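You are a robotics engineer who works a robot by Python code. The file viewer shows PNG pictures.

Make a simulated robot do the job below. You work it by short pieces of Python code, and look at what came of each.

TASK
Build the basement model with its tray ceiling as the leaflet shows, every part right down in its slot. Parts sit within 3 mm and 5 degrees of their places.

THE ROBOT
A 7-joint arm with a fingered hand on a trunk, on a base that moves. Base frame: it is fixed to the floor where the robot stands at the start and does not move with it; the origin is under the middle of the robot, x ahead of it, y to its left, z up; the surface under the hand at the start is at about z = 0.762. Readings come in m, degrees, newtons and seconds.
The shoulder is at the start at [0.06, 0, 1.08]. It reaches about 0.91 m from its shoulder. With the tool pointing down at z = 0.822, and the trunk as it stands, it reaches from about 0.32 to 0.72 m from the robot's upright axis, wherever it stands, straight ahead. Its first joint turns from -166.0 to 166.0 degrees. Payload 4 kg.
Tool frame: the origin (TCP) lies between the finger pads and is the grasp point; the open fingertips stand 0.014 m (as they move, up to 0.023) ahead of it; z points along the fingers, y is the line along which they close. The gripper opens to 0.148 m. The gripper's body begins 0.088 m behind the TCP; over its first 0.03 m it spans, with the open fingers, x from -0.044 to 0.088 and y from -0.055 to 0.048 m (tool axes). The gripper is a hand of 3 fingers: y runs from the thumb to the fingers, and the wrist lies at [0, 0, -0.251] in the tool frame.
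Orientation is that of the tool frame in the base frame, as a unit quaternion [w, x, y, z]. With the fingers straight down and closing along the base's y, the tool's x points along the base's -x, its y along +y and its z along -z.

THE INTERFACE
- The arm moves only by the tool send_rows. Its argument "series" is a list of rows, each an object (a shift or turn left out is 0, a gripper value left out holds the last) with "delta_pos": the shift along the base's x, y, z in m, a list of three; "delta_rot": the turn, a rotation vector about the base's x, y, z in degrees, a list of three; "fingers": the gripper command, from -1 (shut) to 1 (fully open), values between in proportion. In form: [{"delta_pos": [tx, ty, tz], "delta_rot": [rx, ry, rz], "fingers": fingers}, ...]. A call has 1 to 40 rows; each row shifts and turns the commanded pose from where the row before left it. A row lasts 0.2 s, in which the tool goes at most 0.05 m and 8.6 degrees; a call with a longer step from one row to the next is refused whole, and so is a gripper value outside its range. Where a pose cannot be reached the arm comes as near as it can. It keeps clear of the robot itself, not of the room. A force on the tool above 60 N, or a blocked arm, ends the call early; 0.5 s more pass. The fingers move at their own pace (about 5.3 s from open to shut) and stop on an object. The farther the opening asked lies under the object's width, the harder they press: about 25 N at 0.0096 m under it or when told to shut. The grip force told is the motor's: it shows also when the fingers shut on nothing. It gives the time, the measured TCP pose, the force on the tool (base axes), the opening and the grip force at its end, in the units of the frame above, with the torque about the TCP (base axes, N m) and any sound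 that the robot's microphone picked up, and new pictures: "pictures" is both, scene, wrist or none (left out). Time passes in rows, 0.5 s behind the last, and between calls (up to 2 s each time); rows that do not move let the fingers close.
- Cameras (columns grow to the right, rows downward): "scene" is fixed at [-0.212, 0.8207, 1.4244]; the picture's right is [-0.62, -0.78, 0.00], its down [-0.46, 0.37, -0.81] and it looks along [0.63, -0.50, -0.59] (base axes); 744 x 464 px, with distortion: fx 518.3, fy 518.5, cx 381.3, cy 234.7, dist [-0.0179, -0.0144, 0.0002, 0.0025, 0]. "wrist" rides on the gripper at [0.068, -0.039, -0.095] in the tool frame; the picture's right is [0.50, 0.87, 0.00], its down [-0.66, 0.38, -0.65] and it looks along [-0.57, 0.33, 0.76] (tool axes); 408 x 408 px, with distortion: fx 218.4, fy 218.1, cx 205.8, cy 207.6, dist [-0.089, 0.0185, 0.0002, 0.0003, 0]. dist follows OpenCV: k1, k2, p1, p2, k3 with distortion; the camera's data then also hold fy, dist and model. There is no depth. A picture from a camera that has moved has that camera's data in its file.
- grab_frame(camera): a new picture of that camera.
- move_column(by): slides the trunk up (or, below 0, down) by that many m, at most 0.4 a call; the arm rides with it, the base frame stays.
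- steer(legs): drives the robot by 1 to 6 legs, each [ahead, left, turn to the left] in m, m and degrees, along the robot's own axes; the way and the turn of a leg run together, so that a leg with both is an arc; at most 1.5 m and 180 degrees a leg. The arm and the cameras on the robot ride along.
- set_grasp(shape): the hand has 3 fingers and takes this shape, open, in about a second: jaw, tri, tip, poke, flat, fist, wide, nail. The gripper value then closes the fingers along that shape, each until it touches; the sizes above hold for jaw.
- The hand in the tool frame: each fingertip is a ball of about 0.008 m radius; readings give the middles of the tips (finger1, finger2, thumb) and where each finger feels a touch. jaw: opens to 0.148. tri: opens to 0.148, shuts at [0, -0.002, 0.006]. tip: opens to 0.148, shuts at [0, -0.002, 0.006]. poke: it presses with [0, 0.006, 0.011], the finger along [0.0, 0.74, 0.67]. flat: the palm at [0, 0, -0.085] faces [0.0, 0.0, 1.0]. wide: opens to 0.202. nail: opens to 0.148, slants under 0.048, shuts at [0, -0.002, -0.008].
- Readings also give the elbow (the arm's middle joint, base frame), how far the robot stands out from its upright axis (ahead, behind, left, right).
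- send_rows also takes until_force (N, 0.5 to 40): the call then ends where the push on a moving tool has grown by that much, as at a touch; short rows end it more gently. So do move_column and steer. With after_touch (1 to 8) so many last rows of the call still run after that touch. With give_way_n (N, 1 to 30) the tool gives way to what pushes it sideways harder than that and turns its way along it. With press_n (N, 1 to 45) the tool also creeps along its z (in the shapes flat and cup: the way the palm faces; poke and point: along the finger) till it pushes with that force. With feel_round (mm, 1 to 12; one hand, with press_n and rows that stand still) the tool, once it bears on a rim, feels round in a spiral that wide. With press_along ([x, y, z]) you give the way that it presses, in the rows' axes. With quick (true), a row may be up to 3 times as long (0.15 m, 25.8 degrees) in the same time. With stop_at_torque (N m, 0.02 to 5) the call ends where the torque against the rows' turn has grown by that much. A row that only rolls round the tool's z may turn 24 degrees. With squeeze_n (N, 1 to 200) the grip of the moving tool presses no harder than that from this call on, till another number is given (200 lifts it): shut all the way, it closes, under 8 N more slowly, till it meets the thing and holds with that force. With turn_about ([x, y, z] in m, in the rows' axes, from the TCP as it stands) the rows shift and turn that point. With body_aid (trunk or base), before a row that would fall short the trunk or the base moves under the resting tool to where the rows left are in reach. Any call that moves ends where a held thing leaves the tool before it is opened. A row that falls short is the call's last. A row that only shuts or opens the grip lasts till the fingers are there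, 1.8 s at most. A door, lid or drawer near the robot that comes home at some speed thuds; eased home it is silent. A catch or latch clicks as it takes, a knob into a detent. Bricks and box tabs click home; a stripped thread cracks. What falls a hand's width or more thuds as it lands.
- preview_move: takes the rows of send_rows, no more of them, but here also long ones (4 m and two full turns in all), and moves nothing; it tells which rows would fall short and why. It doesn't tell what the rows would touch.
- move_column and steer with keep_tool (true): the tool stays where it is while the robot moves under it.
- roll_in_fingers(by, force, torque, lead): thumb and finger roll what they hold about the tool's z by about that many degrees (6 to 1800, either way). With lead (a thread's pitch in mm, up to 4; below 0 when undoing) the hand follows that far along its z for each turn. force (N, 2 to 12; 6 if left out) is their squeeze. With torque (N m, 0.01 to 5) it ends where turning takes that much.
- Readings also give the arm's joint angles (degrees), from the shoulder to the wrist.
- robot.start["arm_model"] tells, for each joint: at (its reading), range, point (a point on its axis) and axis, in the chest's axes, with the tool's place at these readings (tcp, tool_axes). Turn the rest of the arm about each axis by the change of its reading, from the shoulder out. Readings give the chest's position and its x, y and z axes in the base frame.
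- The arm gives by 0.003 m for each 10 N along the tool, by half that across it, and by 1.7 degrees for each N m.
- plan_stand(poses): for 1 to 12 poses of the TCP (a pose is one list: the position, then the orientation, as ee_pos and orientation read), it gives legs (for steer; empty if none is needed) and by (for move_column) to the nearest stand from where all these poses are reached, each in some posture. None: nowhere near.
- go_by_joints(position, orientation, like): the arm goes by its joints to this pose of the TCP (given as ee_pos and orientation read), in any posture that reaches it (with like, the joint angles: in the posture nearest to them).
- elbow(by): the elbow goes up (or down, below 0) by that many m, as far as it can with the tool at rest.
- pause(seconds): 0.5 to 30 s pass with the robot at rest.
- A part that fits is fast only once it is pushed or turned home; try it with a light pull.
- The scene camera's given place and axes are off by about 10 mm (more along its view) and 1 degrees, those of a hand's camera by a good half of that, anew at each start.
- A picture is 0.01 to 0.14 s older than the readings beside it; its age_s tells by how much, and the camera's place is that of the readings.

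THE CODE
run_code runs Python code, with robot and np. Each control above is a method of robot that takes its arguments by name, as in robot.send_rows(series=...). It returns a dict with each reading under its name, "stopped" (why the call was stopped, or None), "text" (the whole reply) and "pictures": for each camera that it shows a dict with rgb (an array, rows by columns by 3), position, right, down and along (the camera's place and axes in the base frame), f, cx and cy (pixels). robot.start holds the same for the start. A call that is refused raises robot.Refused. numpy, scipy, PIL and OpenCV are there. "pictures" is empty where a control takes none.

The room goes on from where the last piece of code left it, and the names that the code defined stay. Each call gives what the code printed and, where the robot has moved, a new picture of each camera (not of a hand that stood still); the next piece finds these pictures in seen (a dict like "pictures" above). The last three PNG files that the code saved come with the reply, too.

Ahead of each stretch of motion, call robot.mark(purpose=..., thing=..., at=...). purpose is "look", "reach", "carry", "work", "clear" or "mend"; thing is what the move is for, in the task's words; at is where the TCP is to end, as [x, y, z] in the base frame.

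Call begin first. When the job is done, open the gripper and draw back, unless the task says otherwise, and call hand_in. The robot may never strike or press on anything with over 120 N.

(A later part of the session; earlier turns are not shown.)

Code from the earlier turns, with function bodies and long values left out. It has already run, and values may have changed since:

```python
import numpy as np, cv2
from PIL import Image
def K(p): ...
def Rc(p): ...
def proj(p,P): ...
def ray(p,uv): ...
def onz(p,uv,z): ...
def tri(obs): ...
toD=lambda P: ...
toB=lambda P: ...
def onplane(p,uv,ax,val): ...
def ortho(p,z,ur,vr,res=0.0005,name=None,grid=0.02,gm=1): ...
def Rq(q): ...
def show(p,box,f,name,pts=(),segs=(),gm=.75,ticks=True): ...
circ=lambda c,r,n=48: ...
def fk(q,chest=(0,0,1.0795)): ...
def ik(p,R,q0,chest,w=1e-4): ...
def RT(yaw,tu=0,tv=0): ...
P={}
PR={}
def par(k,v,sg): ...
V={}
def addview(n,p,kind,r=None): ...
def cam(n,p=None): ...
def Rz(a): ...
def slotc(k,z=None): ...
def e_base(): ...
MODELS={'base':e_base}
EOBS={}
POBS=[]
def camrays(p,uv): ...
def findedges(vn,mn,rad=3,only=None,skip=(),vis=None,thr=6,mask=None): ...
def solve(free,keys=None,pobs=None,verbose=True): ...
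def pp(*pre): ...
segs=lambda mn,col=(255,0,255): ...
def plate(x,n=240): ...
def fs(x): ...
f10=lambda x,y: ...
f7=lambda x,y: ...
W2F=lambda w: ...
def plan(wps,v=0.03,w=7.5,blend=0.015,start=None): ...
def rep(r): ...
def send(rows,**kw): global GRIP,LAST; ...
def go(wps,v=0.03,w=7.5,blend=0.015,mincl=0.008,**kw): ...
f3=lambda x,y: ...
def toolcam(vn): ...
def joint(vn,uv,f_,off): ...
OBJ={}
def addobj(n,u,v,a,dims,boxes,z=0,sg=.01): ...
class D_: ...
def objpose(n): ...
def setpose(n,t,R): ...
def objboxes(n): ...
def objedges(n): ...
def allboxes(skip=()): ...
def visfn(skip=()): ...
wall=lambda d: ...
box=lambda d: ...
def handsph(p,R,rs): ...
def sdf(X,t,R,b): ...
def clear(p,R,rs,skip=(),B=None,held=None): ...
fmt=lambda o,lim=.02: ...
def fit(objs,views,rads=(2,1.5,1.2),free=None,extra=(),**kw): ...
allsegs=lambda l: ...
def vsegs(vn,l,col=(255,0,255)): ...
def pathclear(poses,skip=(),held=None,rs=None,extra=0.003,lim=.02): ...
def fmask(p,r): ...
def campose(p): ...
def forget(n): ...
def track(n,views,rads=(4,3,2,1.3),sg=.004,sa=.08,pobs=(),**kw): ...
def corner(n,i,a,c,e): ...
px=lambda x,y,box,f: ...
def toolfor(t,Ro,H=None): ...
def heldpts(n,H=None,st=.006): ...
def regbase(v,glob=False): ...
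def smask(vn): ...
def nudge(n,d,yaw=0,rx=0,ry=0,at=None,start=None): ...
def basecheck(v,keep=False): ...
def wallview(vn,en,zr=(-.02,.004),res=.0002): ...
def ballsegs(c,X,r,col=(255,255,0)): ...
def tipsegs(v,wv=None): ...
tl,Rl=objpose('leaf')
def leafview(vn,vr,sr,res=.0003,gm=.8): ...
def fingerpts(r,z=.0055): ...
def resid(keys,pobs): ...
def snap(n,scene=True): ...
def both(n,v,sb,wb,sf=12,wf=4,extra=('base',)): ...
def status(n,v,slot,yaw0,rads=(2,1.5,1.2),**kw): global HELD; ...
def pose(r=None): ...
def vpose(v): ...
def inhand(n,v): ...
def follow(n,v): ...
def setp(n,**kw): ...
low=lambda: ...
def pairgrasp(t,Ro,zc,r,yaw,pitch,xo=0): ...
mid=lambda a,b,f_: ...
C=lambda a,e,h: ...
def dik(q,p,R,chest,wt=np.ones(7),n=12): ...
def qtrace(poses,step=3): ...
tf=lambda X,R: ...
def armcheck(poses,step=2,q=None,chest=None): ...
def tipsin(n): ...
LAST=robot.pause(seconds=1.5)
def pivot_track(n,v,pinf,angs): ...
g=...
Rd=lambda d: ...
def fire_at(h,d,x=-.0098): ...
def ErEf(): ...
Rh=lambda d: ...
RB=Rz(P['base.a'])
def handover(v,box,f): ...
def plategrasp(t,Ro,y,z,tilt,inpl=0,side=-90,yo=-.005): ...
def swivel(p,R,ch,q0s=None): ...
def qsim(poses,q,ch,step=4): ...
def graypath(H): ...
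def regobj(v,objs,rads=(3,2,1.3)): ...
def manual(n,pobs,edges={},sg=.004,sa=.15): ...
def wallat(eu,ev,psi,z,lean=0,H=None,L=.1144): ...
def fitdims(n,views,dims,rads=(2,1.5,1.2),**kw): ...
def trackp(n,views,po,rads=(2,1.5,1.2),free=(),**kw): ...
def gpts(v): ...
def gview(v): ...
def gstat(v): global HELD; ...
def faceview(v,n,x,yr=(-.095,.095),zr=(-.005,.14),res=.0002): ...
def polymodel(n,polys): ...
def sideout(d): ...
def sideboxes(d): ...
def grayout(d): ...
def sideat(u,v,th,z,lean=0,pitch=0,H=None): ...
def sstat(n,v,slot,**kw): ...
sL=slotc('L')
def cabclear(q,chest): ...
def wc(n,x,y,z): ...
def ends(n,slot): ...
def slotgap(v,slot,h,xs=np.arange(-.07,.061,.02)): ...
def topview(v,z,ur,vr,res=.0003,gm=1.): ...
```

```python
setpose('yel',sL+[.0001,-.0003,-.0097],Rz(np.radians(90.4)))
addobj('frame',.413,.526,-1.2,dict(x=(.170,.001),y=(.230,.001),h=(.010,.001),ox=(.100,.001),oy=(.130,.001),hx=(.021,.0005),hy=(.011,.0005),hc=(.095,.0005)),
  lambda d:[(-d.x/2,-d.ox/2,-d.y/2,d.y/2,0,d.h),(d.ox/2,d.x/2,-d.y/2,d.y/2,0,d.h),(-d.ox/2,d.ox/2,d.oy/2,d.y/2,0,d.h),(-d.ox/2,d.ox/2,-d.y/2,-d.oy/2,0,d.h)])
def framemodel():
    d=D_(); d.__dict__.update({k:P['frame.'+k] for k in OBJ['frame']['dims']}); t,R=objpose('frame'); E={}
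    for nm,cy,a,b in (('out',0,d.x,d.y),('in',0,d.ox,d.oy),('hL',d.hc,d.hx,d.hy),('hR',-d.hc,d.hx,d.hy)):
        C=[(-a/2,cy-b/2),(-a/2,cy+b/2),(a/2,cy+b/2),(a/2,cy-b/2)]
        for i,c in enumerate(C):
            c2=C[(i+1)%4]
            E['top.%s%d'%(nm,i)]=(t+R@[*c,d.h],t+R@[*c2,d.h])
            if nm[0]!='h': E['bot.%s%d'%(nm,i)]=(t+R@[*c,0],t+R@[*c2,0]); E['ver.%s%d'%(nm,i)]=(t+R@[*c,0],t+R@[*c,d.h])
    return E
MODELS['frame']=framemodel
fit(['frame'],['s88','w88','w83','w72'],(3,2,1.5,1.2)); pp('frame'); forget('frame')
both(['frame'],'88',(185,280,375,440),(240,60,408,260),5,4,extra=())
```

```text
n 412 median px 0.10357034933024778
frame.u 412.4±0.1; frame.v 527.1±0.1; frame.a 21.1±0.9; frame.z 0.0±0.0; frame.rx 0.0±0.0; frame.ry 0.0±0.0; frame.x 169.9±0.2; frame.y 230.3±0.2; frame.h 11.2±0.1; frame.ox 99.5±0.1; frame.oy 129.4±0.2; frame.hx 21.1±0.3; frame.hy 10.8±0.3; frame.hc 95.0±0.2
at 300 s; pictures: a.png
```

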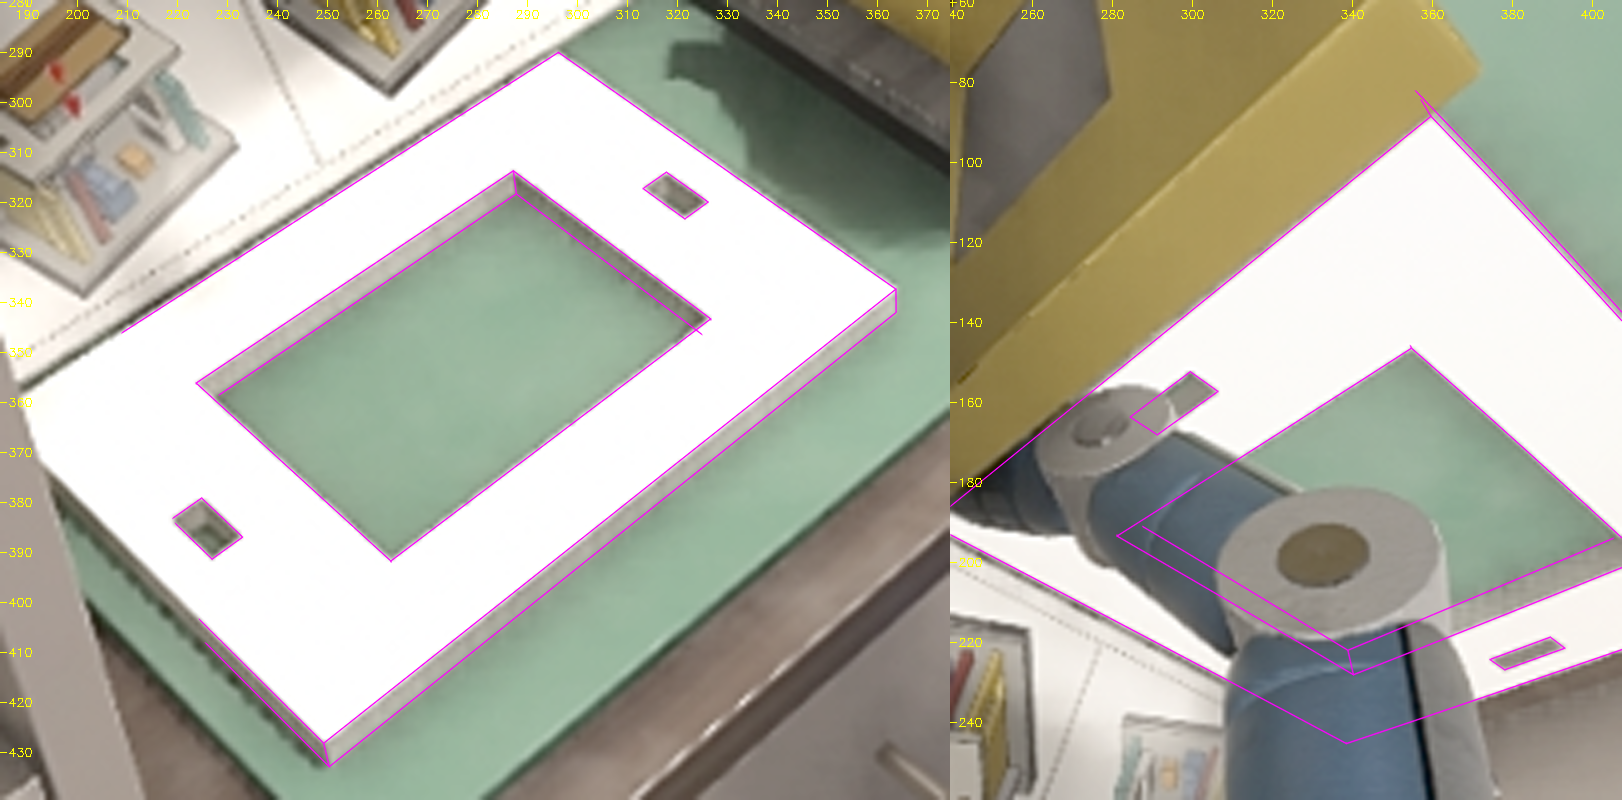

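```python
import inspect
snap('s89'); snap('w89')
p,R=pose(); print(p,R)
print(OBJ['frame']); print(OBJ['tray'])
print({k:round(v,4) for k,v in P.items() if k.startswith(('frame','tray','teal','yel','gray','post'))})
from PIL import Image
Image.fromarray(robot.grab_frame(camera='scene')['pictures']['scene']['rgb']).resize((1488,928),Image.LANCZOS).save('cur.png')
```

```text
[0.4037 0.3293 0.897 ] [[-0.9562 -0.0512  0.2883]
 [-0.0466  0.9987  0.0227]
 [-0.2891  0.0083 -0.9573]]
{'dims': ['x', 'y', 'h', 'ox', 'oy', 'hx', 'hy', 'hc'], 'boxes': <function <lambda> at 0x7f8520651440>}
{'dims': ['x', 'y', 'h', 't', 'bx', 'by', 'H'], 'boxes': <function <lambda> at 0x7f852061e980>}
{'teal.u': 0.4045, 'teal.v': 0.1342, 'teal.a': 1.582, 'teal.z': 0.0137, 'teal.rx': 0.0, 'teal.ry': 0.0, 'teal.t': np.float64(0.0094), 'teal.l': np.float64(0.1749), 'teal.h': np.float64(0.1194), 'teal.ty': np.float64(0.0072), 'teal.tl': np.float64(0.0193), 'teal.th': np.float64(0.0135), 'yel.u': 0.4025, 'yel.v': 0.3231, 'yel.a': 1.5778, 'yel.z': 0.0137, 'yel.rx': 0.0, 'yel.ry': 0.0, 'yel.t': np.float64(0.0094), 'yel.l': np.float64(0.1741), 'yel.h': np.float64(0.1194), 'yel.ty': np.float64(0.0074), 'yel.tl': np.float64(0.0195), 'yel.th': np.float64(0.0135), 'gray.u': 0.4709, 'gray.v': 0.2295, 'gray.a': 0.0112, 'gray.z': 0.0134, 'gray.rx': 0.0, 'gray.ry': 0.0, 'gray.t': 0.01, 'gray.l': 0.2292, 'gray.h': 0.1195, 'gray.n': 0.0947, 'gray.nw': 0.0113, 'gray.nh': 0.06, 'tray.u': np.float64(0.4558), 'tray.v': np.float64(-0.0927), 'tray.a': np.float64(0.0331), 'tray.z': 0.0, 'tray.rx': 0.0, 'tray.ry': 0.0, 'tray.x': np.float64(0.1497), 'tray.y': np.float64(0.1194), 'tray.h': np.float64(0.0101), 'tray.t': np.float64(0.0008), 'tray.bx': np.float64(0.1391), 'tray.by': np.float64(0.0152), 'tray.H': np.float64(0.0301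), 'post.u': 0.3265, 'post.v': 0.2897, 'post.a': 0.0112, 'post.z': 0.0134, 'post.rx': 0.0, 'post.ry': 0.0, 'post.x': 0.0116, 'post.y': 0.0116, 'post.h': np.float64(0.1179), 'teal.w0': -0.037, 'teal.w1': 0.073, 'teal.z0': 0.088, 'teal.z1': 0.108, 'yel.w0': 0.028, 'yel.w1': 0.0645, 'yel.z0': 0.0115, 'yel.z1': 0.098, 'frame.u': np.float64(0.4124), 'frame.v': np.float64(0.5271), 'frame.a': np.float64(0.0211), 'frame.z': 0.0, 'frame.rx': 0.0, 'frame.ry': 0.0, 'frame.x': np.float64(0.1699), 'frame.y': np.float64(0.2303), 'frame.h': np.float64(0.0112), 'frame.ox': np.float64(0.0995), 'frame.oy': np.float64(0.1294), 'frame.hx': np.float64(0.0211), 'frame.hy': np.float64(0.0108), 'frame.hc': np.float64(0.095)}
at 300 s; pictures: cur.png
```

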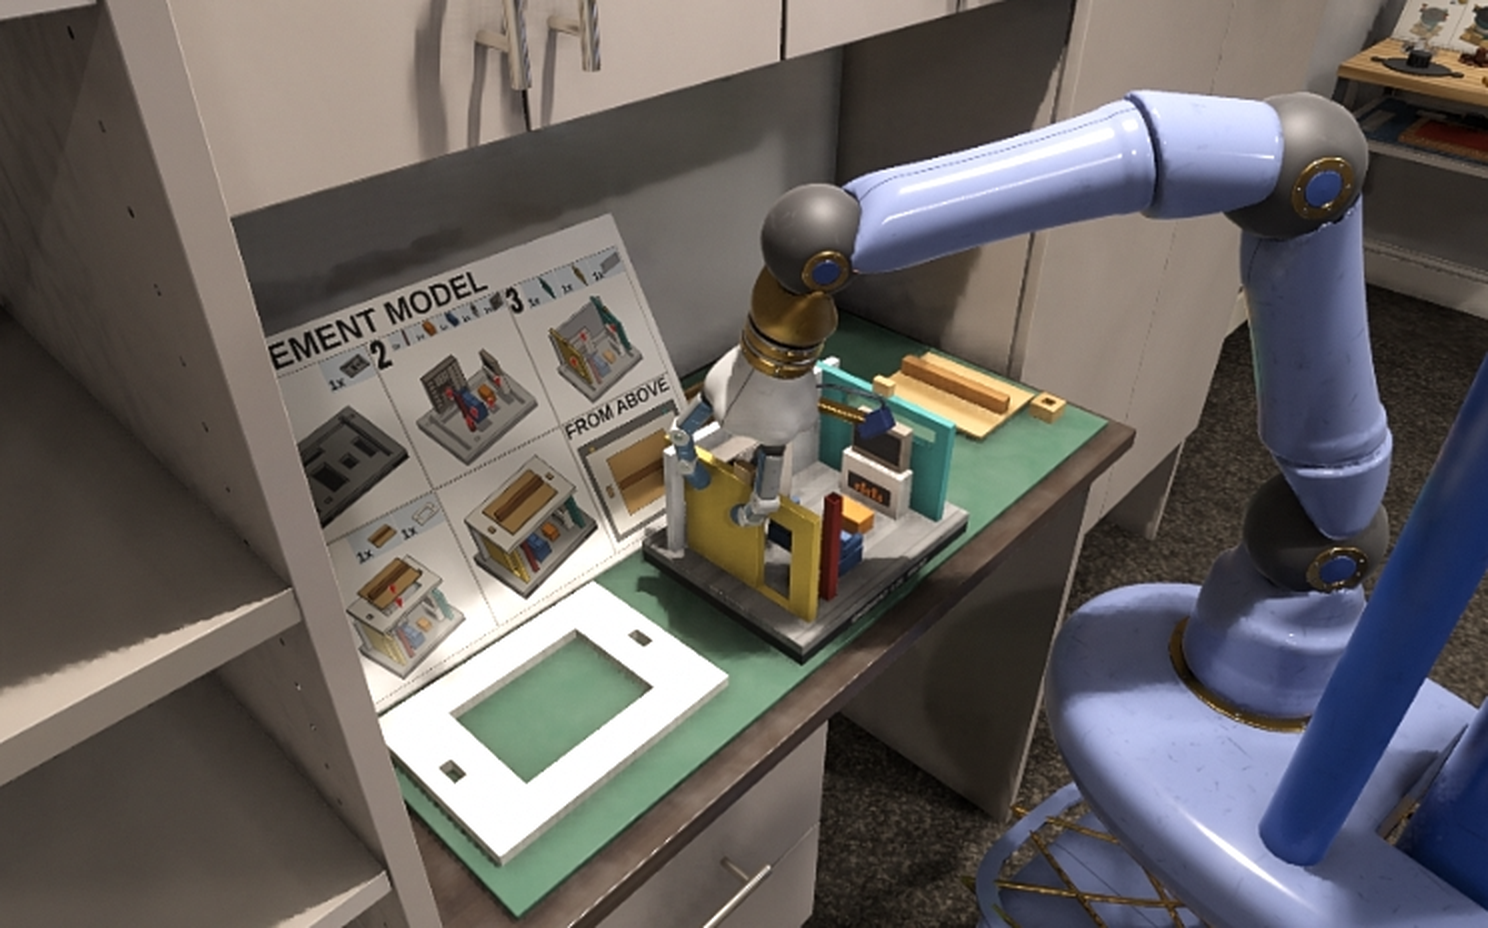

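```python
print(list(V.keys()))
im=leafview('s89',(0.22,0.70),(0.0,0.30),res=0.0004)
print(im.shape)
Image.fromarray(im).save('a.png')
```

```text
['s0', 'w0', 'w1', 's1', 'w2', 's2', 'w3', 'w4', 'w5', 'w6', 's6', 'w7', 's7', 'w8', 's8', 'w9', 's9', 'w10', 's10', 'w11', 's11', 'w12', 's12', 'w13', 's13', 'w14', 's14', 'w15', 's15', 'w16', 's16', 'w17', 's17', 'w18', 's18', 'w19', 's19', 'w20', 's20', 'w21', 's21', 'w22', 's22', 'w23', 's23', 'w24', 's24', 'w25', 's25', 'w26', 's26', 'w27', 's27', 'w27b', 'w28', 's28', 'w29', 's29', 'w30', 's30', 'w31', 's31', 'w32', 's32', 'w33', 's33', 'w34', 's34', 'w35', 's35', 'w36', 's36', 'w37', 's37', 'w38', 's38', 'w39', 's39', 'w40', 's40', 'w41', 's41', 'w42', 's42', 'w43', 's43', 'w44', 's44', 'w45', 's45', 'w46', 's46', 'w47', 's47', 'w48', 's48', 'w49', 's49', 'w50', 's50', 'w51', 's51', 'w52', 's52', 'w53', 's53', 'w54', 's54', 'w55', 's55', 'w56', 's56', 'w57', 's57', 'w58', 's58', 'w59', 's59', 'w60', 's60', 'w61', 's61', 'w62', 's62', 'w63', 's63', 'w64', 's64', 'w65', 's65', 'w66', 's66', 'w67', 's67', 'w68', 's68', 'w69', 's69', 'w70', 's70', 'w71', 's71', 'w72', 's72', 'w73', 's73', 'w74', 's74', 'w75', 's75', 'w76', 's76', 'w77', 's77', 'w78', 's78', 'w79', 's79', 'w80', 's80', 'w81', 's81', 'w82', 's82', 'w83', 's83', 'w84', 's84', 'w85', 's85', 'w86', 's86', 'w87', 's87', 'w88', 's88', 's89', 'w89']
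(750, 1200, 3)
at 300 s; pictures: a.png
```

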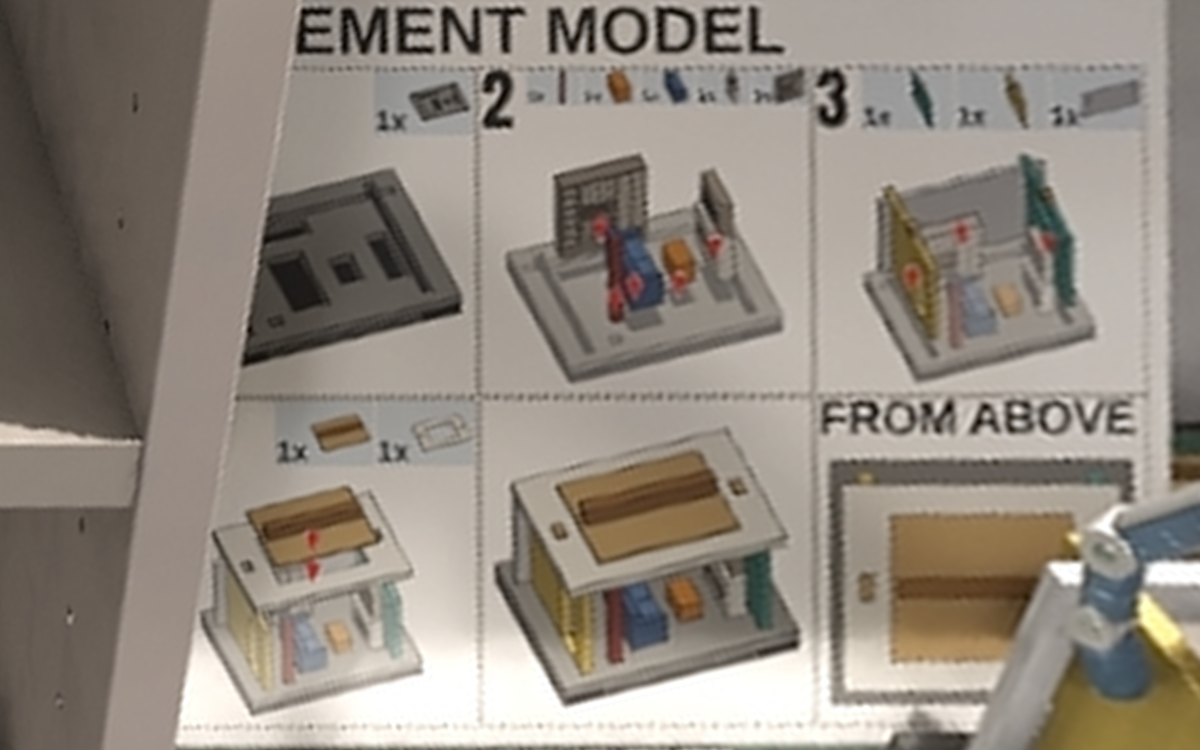

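```python
print(LAST['text'])
tF,RFm=objpose('frame')
yawF=np.degrees(P['frame.a'])
rimx=-(P['frame.x']+P['frame.ox'])/4
pg=tF+RFm@np.array([rimx+0.0095,0,0]); pg[2]=0.7715+0.014
Rg=RT(-90+yawF)
print(tF,pg,Rg)
p,R=pose()
wps=[(p+[-0.004,0,0.052],R,0.038),(np.array([0.375,0.42,0.935]),RT(-42,9,0),0.055),(pg+[0,0,0.075],Rg,0.068),(pg+[0,0,0.035],Rg,0.068)]
pl=plan(wps,v=0.03,w=8,blend=0.02)
print(type(pl),len(pl),len(pl[0]),len(pl[1]))
rows,poses=pl
qtrace(poses,2)
pathclear(poses,lim=0.03)
for r in (0.042,0.035,0.033):
    S=handsph([r]*3); S=np.array(S) if not isinstance(S,tuple) else S
    print(r, type(S), np.shape(S))
```

```text
time: 300.2
ee_pos: [0.353, 0.3815, 0.8972]
orientation: [0.144, -0.092, 0.985, 0.017]
ft_force: [-0.3, -0.1, 0.3]
mean force: [0.09, -0.21, 0.52]
ft_torque: [0.01, -0.01, 0.0]
width: 0.0389
grip_force: 0.1
shape: jaw
fingertips: [[0.0235, 0.013, 0.0065], [-0.0233, 0.0136, 0.0065], [0.0003, -0.0274, 0.0061]]
joint angles: [-48.4, 14.9, 8.8, 89.5, -15.5, 64.3, -38.9]
elbow: [0.1059, 0.0936, 1.185]
joints allow a turn about the tool's z of: [220.0, -140.0]
trunk travel left (down, up): [-0.301, 0.289]
robot x, y, heading: [-0.0284, 0.0004, 0.0]
stands out: [0.427, 0.309, 0.43, 0.261]
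chest position: [-0.0299, -0.0009, 0.8655]
chest axes: [[1.0, -0.0001, 0.0], [0.0001, 1.0, -0.0002], [0.0, 0.0002, 1.0]]
[0.4124 0.5271 0.7715] [0.3546 0.5258 0.7855] [[-0.0211  0.9998  0.    ]
 [ 0.9998  0.0211  0.    ]
 [ 0.      0.     -1.    ]]
<class 'tuple'> 2 17 17
1 [-49.  15.   9.  84. -15.  70. -39.] 0.0 elbow [0.12 0.08 1.18] wrist [0.33 0.32 1.17] cab 64
3 [-52.  18.   8.  76. -14.  76. -29.] 0.0 elbow [0.13 0.09 1.17] wrist [0.33 0.35 1.19] cab 57
5 [-55.  23.   7.  69. -13.  81. -12.] 0.0 elbow [0.14 0.12 1.16] wrist [0.33 0.38 1.19] cab 52
7 [-59.  29.   5.  61. -11.  85.   3.] 0.0 elbow [0.15 0.15 1.14] wrist [0.33 0.41 1.18] cab 44
9 [-62.  36.   4.  52.  -8.  89.  19.] 0.0 elbow [0.16 0.18 1.12] wrist [0.34 0.45 1.17] cab 55
11 [-64.  45.   2.  41.  -5.  93.  35.] 0.0 elbow [0.17 0.21 1.08] wrist [0.35 0.48 1.14] cab 65
13 [-66.  56.   1.  23.  -2. 101.  50.] 0.0 elbow [0.19 0.25 1.02] wrist [0.35 0.51 1.12] cab 80
15 [-66.  58.   1.  27.  -1.  95.  57.] 0.0 elbow [0.19 0.25 1.02] wrist [0.35 0.53 1.08] cab 111
16 [-66.  57.   1.  31.  -1.  92.  58.] 0.0 elbow [0.19 0.25 1.02] wrist [0.35 0.53 1.07] cab 121
clear: yel:f1@0 6.5 fire:th@0 23.0 gray:f2@0 24.2 frame:f2@16 26.4
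Traceback (most recent call last):
  File "code185", line 17, in <module>
    S=handsph([r]*3); S=np.array(S) if not isinstance(S,tuple) else S
TypeError: handsph() missing 2 required positional arguments: 'R' and 'rs'
at 300 s; pictures: none, as the robot has not moved
```

```python
wps=[(p+[-0.005,0,0.054],R,0.038),(np.array([0.37,0.42,0.94]),RT(-42,9,0),0.055),(pg+[0,-0.012,0.055],RT(-84+yawF),0.068),(pg+[0,0,0.03],Rg,0.068)]
rows,poses=plan(wps,v=0.03,w=8,blend=0.02)
qtrace(poses,2)
pathclear(poses,lim=0.03)
for i,ps in enumerate(poses[:6]): print(i,np.round(ps[0],4),fmt(clear(ps[0],ps[1],[ps[2]/2+.008]*3),0.03))
print(robot.preview_move(series=rows)['text'])
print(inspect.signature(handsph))
for r in (0.042,0.035,0.033):
    print(r,fmt(clear(pg,Rg,[r]*3),0.05))
```

```text
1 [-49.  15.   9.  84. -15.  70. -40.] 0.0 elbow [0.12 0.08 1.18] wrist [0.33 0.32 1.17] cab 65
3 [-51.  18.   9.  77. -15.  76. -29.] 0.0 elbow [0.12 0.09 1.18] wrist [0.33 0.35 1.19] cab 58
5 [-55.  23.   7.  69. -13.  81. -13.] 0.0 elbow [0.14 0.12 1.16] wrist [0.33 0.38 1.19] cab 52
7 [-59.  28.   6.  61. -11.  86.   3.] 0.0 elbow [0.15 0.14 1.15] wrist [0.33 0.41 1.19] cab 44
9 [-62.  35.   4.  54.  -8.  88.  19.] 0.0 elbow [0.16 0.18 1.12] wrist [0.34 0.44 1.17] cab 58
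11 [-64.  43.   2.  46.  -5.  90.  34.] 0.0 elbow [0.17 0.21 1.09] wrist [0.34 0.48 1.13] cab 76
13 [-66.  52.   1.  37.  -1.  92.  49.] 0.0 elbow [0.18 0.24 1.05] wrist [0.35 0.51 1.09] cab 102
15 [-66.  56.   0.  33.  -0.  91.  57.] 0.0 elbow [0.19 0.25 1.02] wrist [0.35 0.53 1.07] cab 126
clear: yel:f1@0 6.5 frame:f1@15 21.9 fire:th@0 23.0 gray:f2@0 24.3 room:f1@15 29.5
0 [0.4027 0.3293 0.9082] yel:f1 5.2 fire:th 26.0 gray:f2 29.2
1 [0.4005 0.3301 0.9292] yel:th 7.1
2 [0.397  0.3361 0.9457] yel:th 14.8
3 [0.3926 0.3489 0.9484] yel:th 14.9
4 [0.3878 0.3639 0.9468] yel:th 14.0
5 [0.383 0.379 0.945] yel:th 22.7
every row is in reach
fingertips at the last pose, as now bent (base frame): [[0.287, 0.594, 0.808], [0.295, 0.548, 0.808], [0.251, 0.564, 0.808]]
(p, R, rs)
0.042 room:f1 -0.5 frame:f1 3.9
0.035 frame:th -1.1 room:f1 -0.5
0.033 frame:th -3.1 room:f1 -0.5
at 300 s; pictures: scene, wrist
```

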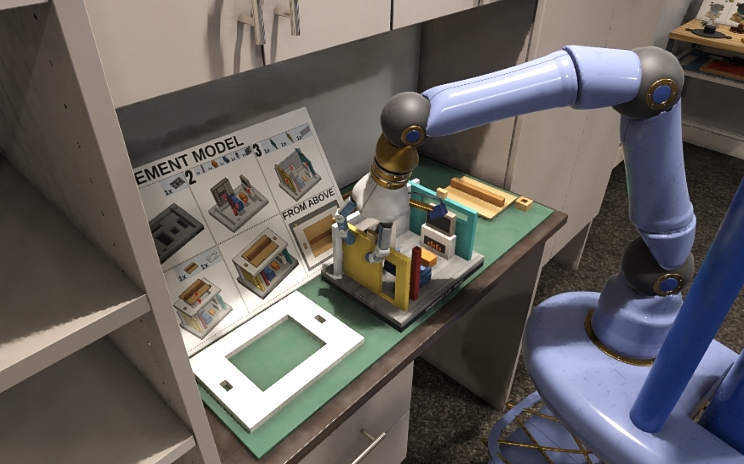

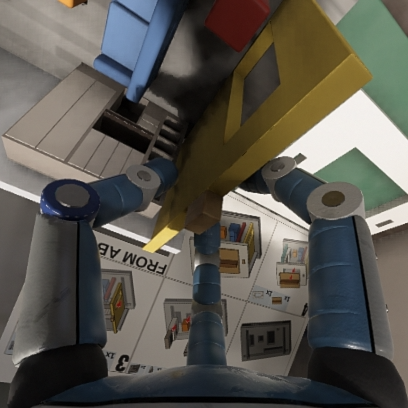

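```python
robot.mark(purpose='reach',thing='ceiling frame',at=toB(pg).tolist())
go(wps,v=0.03,w=8,blend=0.02)
snap('w90'); snap('s90')
print(pose())
```

```text
rows 16 cabinet mm [ 74  59  57  46  47  66  87 117] min 44 ik err 0.0 q [-66.  56.   0.  33.  -0.  91.  57.]
t 303.8 stop: None | pos [354.  526.3 814.9] yaw -89.0 zaxis [ 0.0043  0.0012 -1.    ] F [ 0.2 -0.6 -0.1] T [ 0.    0.01 -0.01] w 0.0679 grip 0.0
   tips [[36.3, 21.2, 5.5], [-35.8, 20.9, 5.6], [-0.1, -41.8, 6.2]] q [-66.4, 54.9, 0.9, 35.3, -0.8, 89.7, 57.9] chest z 0.8655 cab 128
    ["joints allow a turn about the tool's z of: [120.0, -240.0]"]
(array([0.3542, 0.5262, 0.8147]), array([[-0.0178,  0.9998,  0.0052],
       [ 0.9998,  0.0178,  0.0007],
       [ 0.0006,  0.0052, -1.    ]]))
at 304 s; pictures: scene, wrist
```

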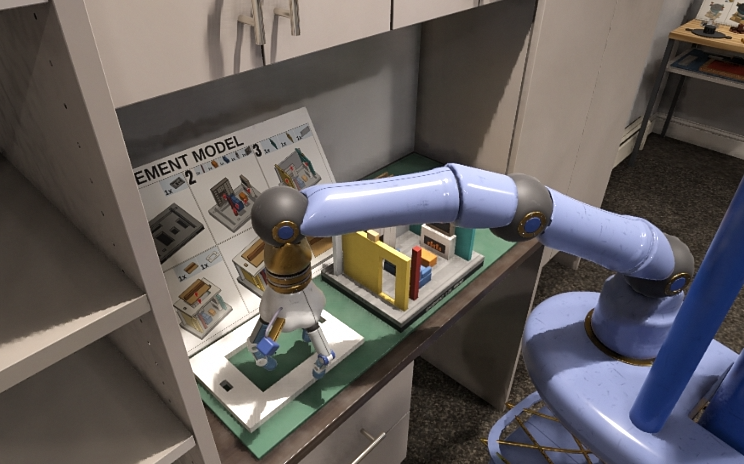

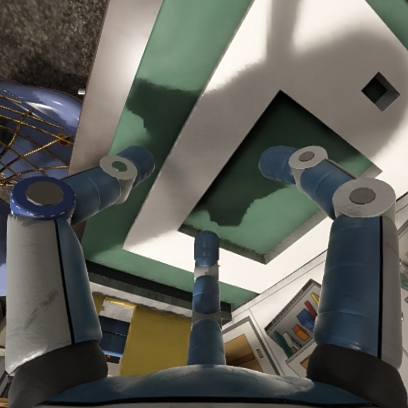

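```python
P0=dict(P)
both(['frame'],'90',(180,280,380,440),(0,0,408,408),sf=4,wf=2,extra=())
```

```text
at 304 s; pictures: a.png
```

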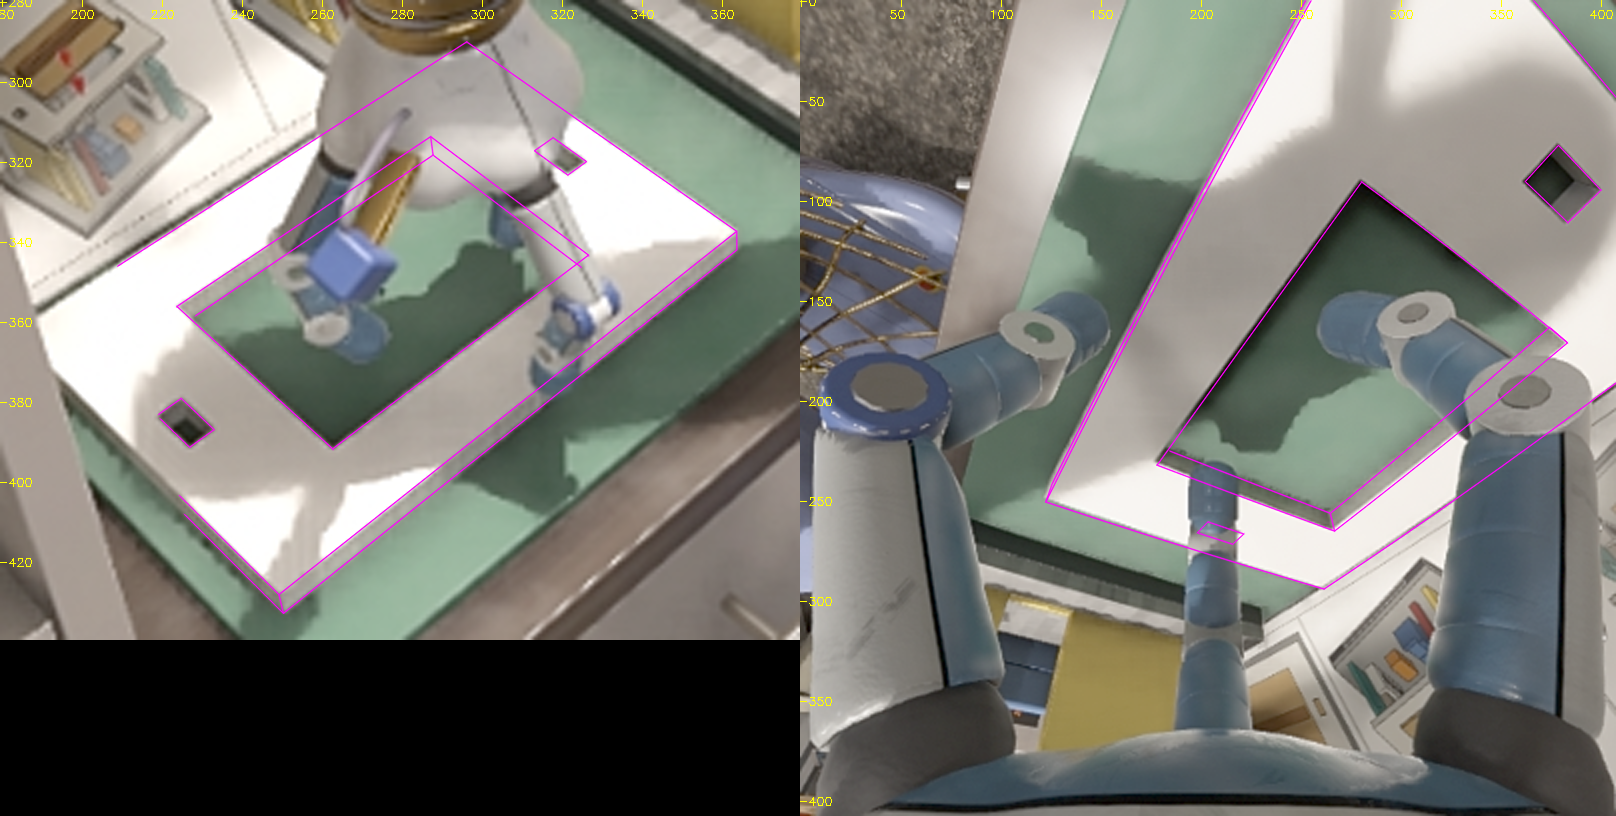

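```python
print({k:v for k,v in PR.items() if k.startswith('frame')})
print([ (k,round(P[k],4)) for k in P if k.startswith('w90')], {k:v for k,v in PR.items() if k.startswith('w90')})
print(len(EOBS), len(POBS))
import dis
dis.dis(fitdims)
```

```text
{'frame.u': (0.413, 0.01), 'frame.v': (0.526, 0.01), 'frame.a': (-0.020943951023931952, 0.15), 'frame.z': (0.0, 1e-06), 'frame.rx': (0.0, 1e-06), 'frame.ry': (0.0, 1e-06), 'frame.x': (0.17, 0.001), 'frame.y': (0.23, 0.001), 'frame.h': (0.01, 0.001), 'frame.ox': (0.1, 0.001), 'frame.oy': (0.13, 0.001), 'frame.hx': (0.021, 0.0005), 'frame.hy': (0.011, 0.0005), 'frame.hc': (0.095, 0.0005)}
[('w90.tx', 0.0), ('w90.rx', 0.0), ('w90.ty', 0.0), ('w90.ry', 0.0), ('w90.tz', 0.0), ('w90.rz', 0.0)] {'w90.tx': (0.0, 0.0005), 'w90.rx': (0.0, 0.0015), 'w90.ty': (0.0, 0.0005), 'w90.ry': (0.0, 0.0015), 'w90.tz': (0.0, 0.0005), 'w90.rz': (0.0, 0.0015)}
11 11
   3            RESUME                   0

   4            LOAD_GLOBAL              1 (forget + NULL)
                LOAD_FAST                0 (n)
                CALL                     1
                POP_TOP
                LOAD_CONST               1 (('u', 'v', 'z', 'a', 'rx', 'ry'))
                GET_ITER
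                LOAD_FAST_AND_CLEAR      5 (k)
                SWAP                     2
        L1:     BUILD_LIST               0
                SWAP                     2
                GET_ITER
        L2:     FOR_ITER                10 (to L3)
                STORE_FAST_LOAD_FAST    80 (k, n)
                LOAD_CONST               2 ('.')
                BINARY_OP                0 (+)
                LOAD_FAST                5 (k)
                BINARY_OP                0 (+)
                LIST_APPEND              2
                JUMP_BACKWARD           12 (to L2)
        L3:     END_FOR
                POP_TOP
        L4:     STORE_FAST               6 (ks)
                STORE_FAST               5 (k)

   5            LOAD_FAST                6 (ks)
                GET_ITER
        L5:     FOR_ITER                32 (to L8)
                STORE_FAST               5 (k)
                LOAD_GLOBAL              2 (P)
                LOAD_FAST                5 (k)
                BINARY_SUBSCR
                LOAD_FAST                5 (k)
                LOAD_CONST               3 (-1)
                BINARY_SUBSCR
                LOAD_CONST               4 ('uvz')
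                CONTAINS_OP              0
                POP_JUMP_IF_FALSE        2 (to L6)
                LOAD_CONST               5 (0.004)
                JUMP_FORWARD             1 (to L7)
        L6:     LOAD_CONST               6 (0.05)
        L7:     BUILD_TUPLE              2
                LOAD_GLOBAL              4 (PR)
                LOAD_FAST                5 (k)
                STORE_SUBSCR
                JUMP_BACKWARD           34 (to L5)
        L8:     END_FOR
                POP_TOP

   6            LOAD_FAST                2 (dims)
                LOAD_ATTR                7 (items + NULL|self)
                CALL                     0
                GET_ITER
        L9:     FOR_ITER                35 (to L10)
                UNPACK_SEQUENCE          2
                STORE_FAST_STORE_FAST   87 (k, s_)
                LOAD_GLOBAL              2 (P)
                LOAD_FAST                0 (n)
                LOAD_CONST               2 ('.')
                BINARY_OP                0 (+)
                LOAD_FAST                5 (k)
                BINARY_OP                0 (+)
                BINARY_SUBSCR
                LOAD_FAST                7 (s_)
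                BUILD_TUPLE              2
                LOAD_GLOBAL              4 (PR)
                LOAD_FAST                0 (n)
                LOAD_CONST               2 ('.')
                BINARY_OP                0 (+)
                LOAD_FAST                5 (k)
                BINARY_OP                0 (+)
                STORE_SUBSCR
                JUMP_BACKWARD           37 (to L9)
       L10:     END_FOR
                POP_TOP

   7            LOAD_GLOBAL              9 (fit + NULL)
                LOAD_FAST                0 (n)
                BUILD_LIST               1
                LOAD_FAST_LOAD_FAST     19 (views, rads)
                BUILD_TUPLE              3
                BUILD_MAP                0
                LOAD_FAST                4 (kw)
                DICT_MERGE               1
                CALL_FUNCTION_EX         1
                POP_TOP
                LOAD_GLOBAL             11 (pp + NULL)
                LOAD_FAST                0 (n)
                CALL                     1
                POP_TOP
                LOAD_GLOBAL              1 (forget + NULL)
                LOAD_FAST                0 (n)
                CALL                     1
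                POP_TOP
                RETURN_CONST             0 (None)

  --   L11:     SWAP                     2
                POP_TOP

   4            SWAP                     2
                STORE_FAST               5 (k)
                RERAISE                  0
ExceptionTable:
  L1 to L4 -> L11 [2]
at 304 s; pictures: none, as the robot has not moved
```

```python
forget('frame')
fit(['frame'],['s89','w90','s90'],rads=(2.5,1.5,1.2))
pp('frame'); pp('w90')
forget('frame')
both(['frame'],'90',(180,280,380,440),(100,40,408,310),sf=3,wf=4,extra=())
```

```text
n 428 median px 0.1662435477187697
frame.u 412.8±0.1; frame.v 526.9±0.1; frame.a 19.6±0.9; frame.z 0.0±0.0; frame.rx 0.0±0.0; frame.ry 0.0±0.0; frame.x 171.1±0.2; frame.y 230.2±0.2; frame.h 10.6±0.1; frame.ox 99.1±0.2; frame.oy 129.6±0.2; frame.hx 21.1±0.3; frame.hy 11.5±0.2; frame.hc 95.0±0.1
w90.tx 0.0±0.0; w90.rx 0.0±0.0; w90.ty 0.0±0.0; w90.ry 0.0±0.0; w90.tz 0.0±0.0; w90.rz 0.0±0.0
at 304 s; pictures: a.png
```

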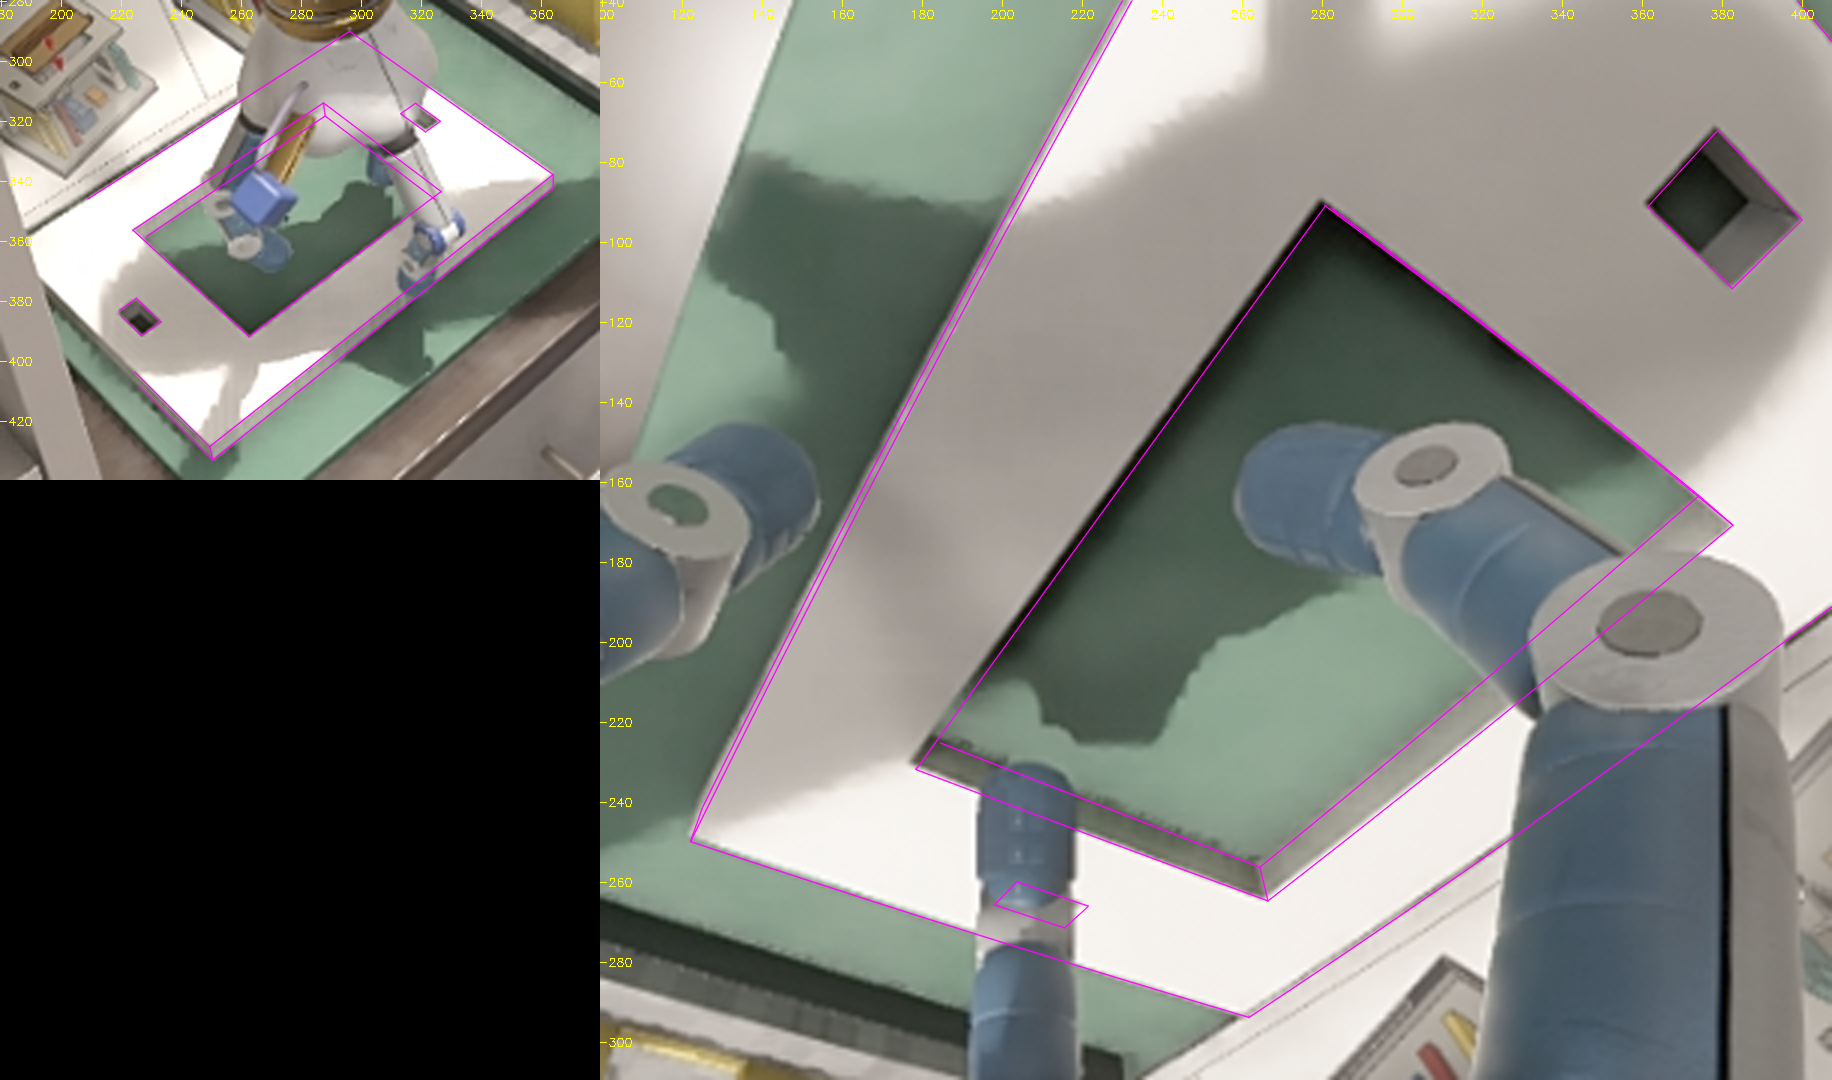

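```python
for k,v_ in dict(x=0.1704,y=0.2302,h=0.0103,ox=0.0997,oy=0.1298,hx=0.0213,hy=0.0115,hc=0.095).items():
    P['frame.'+k]=v_; PR['frame.'+k]=(v_,1e-6)
tF,RFm=objpose('frame'); yawF=np.degrees(P['frame.a'])
pg=tF+RFm@np.array([-0.0675+0.0088,0,0]); pg[2]=0.7842
Rg=RT(-90+yawF)
robot.mark(purpose='reach',thing='ceiling frame',at=toB(pg).tolist())
rows1,ps1=plan([(pg+[0,0,0.005],Rg,0.066)],v=0.005,blend=0.001)
rows2,ps2=plan([(pg,Rg,0.066)],v=0.0015,blend=0.001,start=(pg+[0,0,0.005],Rg))
for r_ in rows1+rows2: r_['fingers']=W2F(0.068)
print(rows1[0],rows2[0],len(rows1),len(rows2))
send(rows1+rows2,until_force=3)
print(pose()); print(LAST['text'])
```

```text
{'delta_pos': [-6.451089418016745e-06, -3.074764455336712e-05, -0.0015956508792130952], 'delta_rot': [-0.005057406771987437, 0.017931576655426915, 0.006579066133187398], 'fingers': -0.08108108108108092} {'delta_pos': [0.0, 0.0, -0.00045454545454548523], 'delta_rot': [0.0, 0.0, -6.684227593350894e-15], 'fingers': -0.08108108108108092} 8 6
t 306.7 stop: None | pos [353.9 525.  785.9] yaw -88.8 zaxis [-0.0027  0.003  -1.    ] F [ 0.2 -0.1  2.3] T [-0.01 -0.04  0.02] w 0.0679 grip 0.0
   tips [[36.3, 21.2, 5.5], [-35.8, 20.9, 5.6], [-0.1, -41.8, 6.2]] q [-66.1, 53.9, 1.1, 42.2, -0.6, 83.9, 57.6] chest z 0.8655 cab 154
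    ['touch: [[0.0348, 0.0213, 0.0143], [-0.0354, 0.0206, 0.0144], -]', "joints allow a turn about the tool's z of: [120.0, -240.0]"]
(array([0.3547, 0.525 , 0.7865]), array([[-0.0205,  0.9998, -0.0026],
       [ 0.9998,  0.0205,  0.004 ],
       [ 0.004 , -0.0025, -1.    ]]))
time: 306.7
ee_pos: [0.2774, 0.5691, 0.7859]
orientation: [-0.002, 0.648, 0.761, 0.0]
ft_force: [0.2, -0.1, 2.3]
ft_torque: [0.0, -0.04, 0.02]
width: 0.0679
grip_force: 0.0
shape: jaw
fingertips: [[0.0363, 0.0212, 0.0055], [-0.0358, 0.0209, 0.0056], [-0.0001, -0.0418, 0.0062]]
touch: [[0.0348, 0.0213, 0.0143], [-0.0354, 0.0206, 0.0144], -]
joint angles: [-66.1, 53.9, 1.1, 42.2, -0.6, 83.9, 57.6]
elbow: [0.1519, 0.2663, 1.0366]
joints allow a turn about the tool's z of: [120.0, -240.0]
trunk travel left (down, up): [-0.301, 0.289]
robot x, y, heading: [-0.0284, 0.0004, 0.0]
stands out: [0.361, 0.309, 0.655, 0.261]
chest position: [-0.03, -0.0009, 0.8655]
chest axes: [[1.0, -0.0001, 0.0001], [0.0001, 1.0, -0.0001], [-0.0001, 0.0001, 1.0]]
at 307 s; pictures: scene, wrist
```

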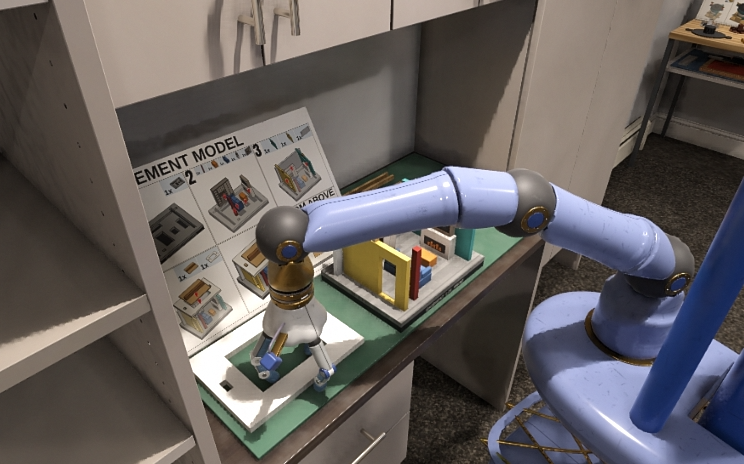

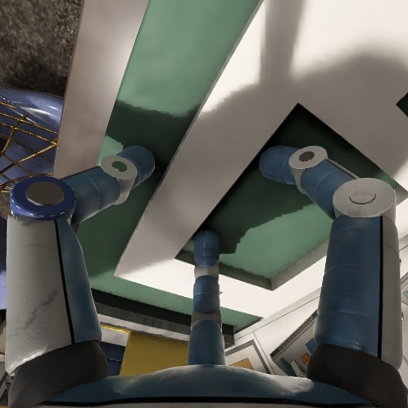

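```python
send([{'fingers':-1},{'fingers':-1}],squeeze_n=16)
snap('w91'); snap('s91')
print(LAST['text'])
track('frame',['w91','s91'],rads=(3,2,1.3))
HELD=inhand('frame','w91')
tipsin('frame')
both(['frame'],'91',(180,280,380,440),(90,80,408,330),sf=3,wf=4,extra=())
```

```text
t 309.1 stop: None | pos [353.4 523.4 785.4] yaw -88.8 zaxis [-0.0055  0.0032 -1.    ] F [1.  0.8 0.9] T [ 0.01  0.03 -0.01] w 0.0418 grip 16.0
   tips [[10.4, 12.5, 0.0], [-10.2, 12.0, 1.1], [-0.1, -32.9, 5.0]] q [-66.0, 54.0, 1.1, 41.9, -0.6, 84.0, 57.6] chest z 0.8655 cab 153
    ['mean force: [0.94, 0.61, 2.59]', 'touch: [[0.0096, 0.0076, 0.0032], [-0.01, 0.0064, 0.0022], [-0.0001, -0.0278, 0.0048]]', "joints allow a turn about the tool's z of: [120.0, -240.0]"]
time: 309.1
ee_pos: [0.2771, 0.5675, 0.7854]
orientation: [-0.003, 0.648, 0.761, -0.001]
ft_force: [0.9, 0.9, 0.9]
mean force: [0.94, 0.61, 2.59]
ft_torque: [0.01, 0.03, -0.01]
width: 0.0418
grip_force: 16.0
shape: jaw
fingertips: [[0.0104, 0.0125, 0.0], [-0.0102, 0.012, 0.0011], [-0.0001, -0.0329, 0.005]]
touch: [[0.0096, 0.0076, 0.0032], [-0.01, 0.0064, 0.0022], [-0.0001, -0.0278, 0.0048]]
joint angles: [-66.0, 54.0, 1.1, 41.9, -0.6, 84.0, 57.6]
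elbow: [0.1494, 0.2653, 1.0332]
joints allow a turn about the tool's z of: [120.0, -240.0]
trunk travel left (down, up): [-0.301, 0.289]
robot x, y, heading: [-0.0284, 0.0004, 0.0]
stands out: [0.357, 0.309, 0.655, 0.261]
chest position: [-0.0299, -0.0009, 0.8655]
chest axes: [[1.0, -0.0001, 0.0], [0.0001, 1.0, -0.0001], [0.0, 0.0001, 1.0]]
n 207 median px 0.11968633497843283
frame pos [412.8 526.5 771.3] yaw,rx,ry [ 1.05 -0.15 -0.09] sd [0.13 0.09 0.14 0.08 0.08 0.09]
in hand [ 1.  57.8 13.7]
tips in part [[-45.3, 9.2, 14.0], [-45.7, -11.4, 12.8], [-90.7, -1.5, 9.2]]
at 309 s; pictures: scene, wrist, a.png
```

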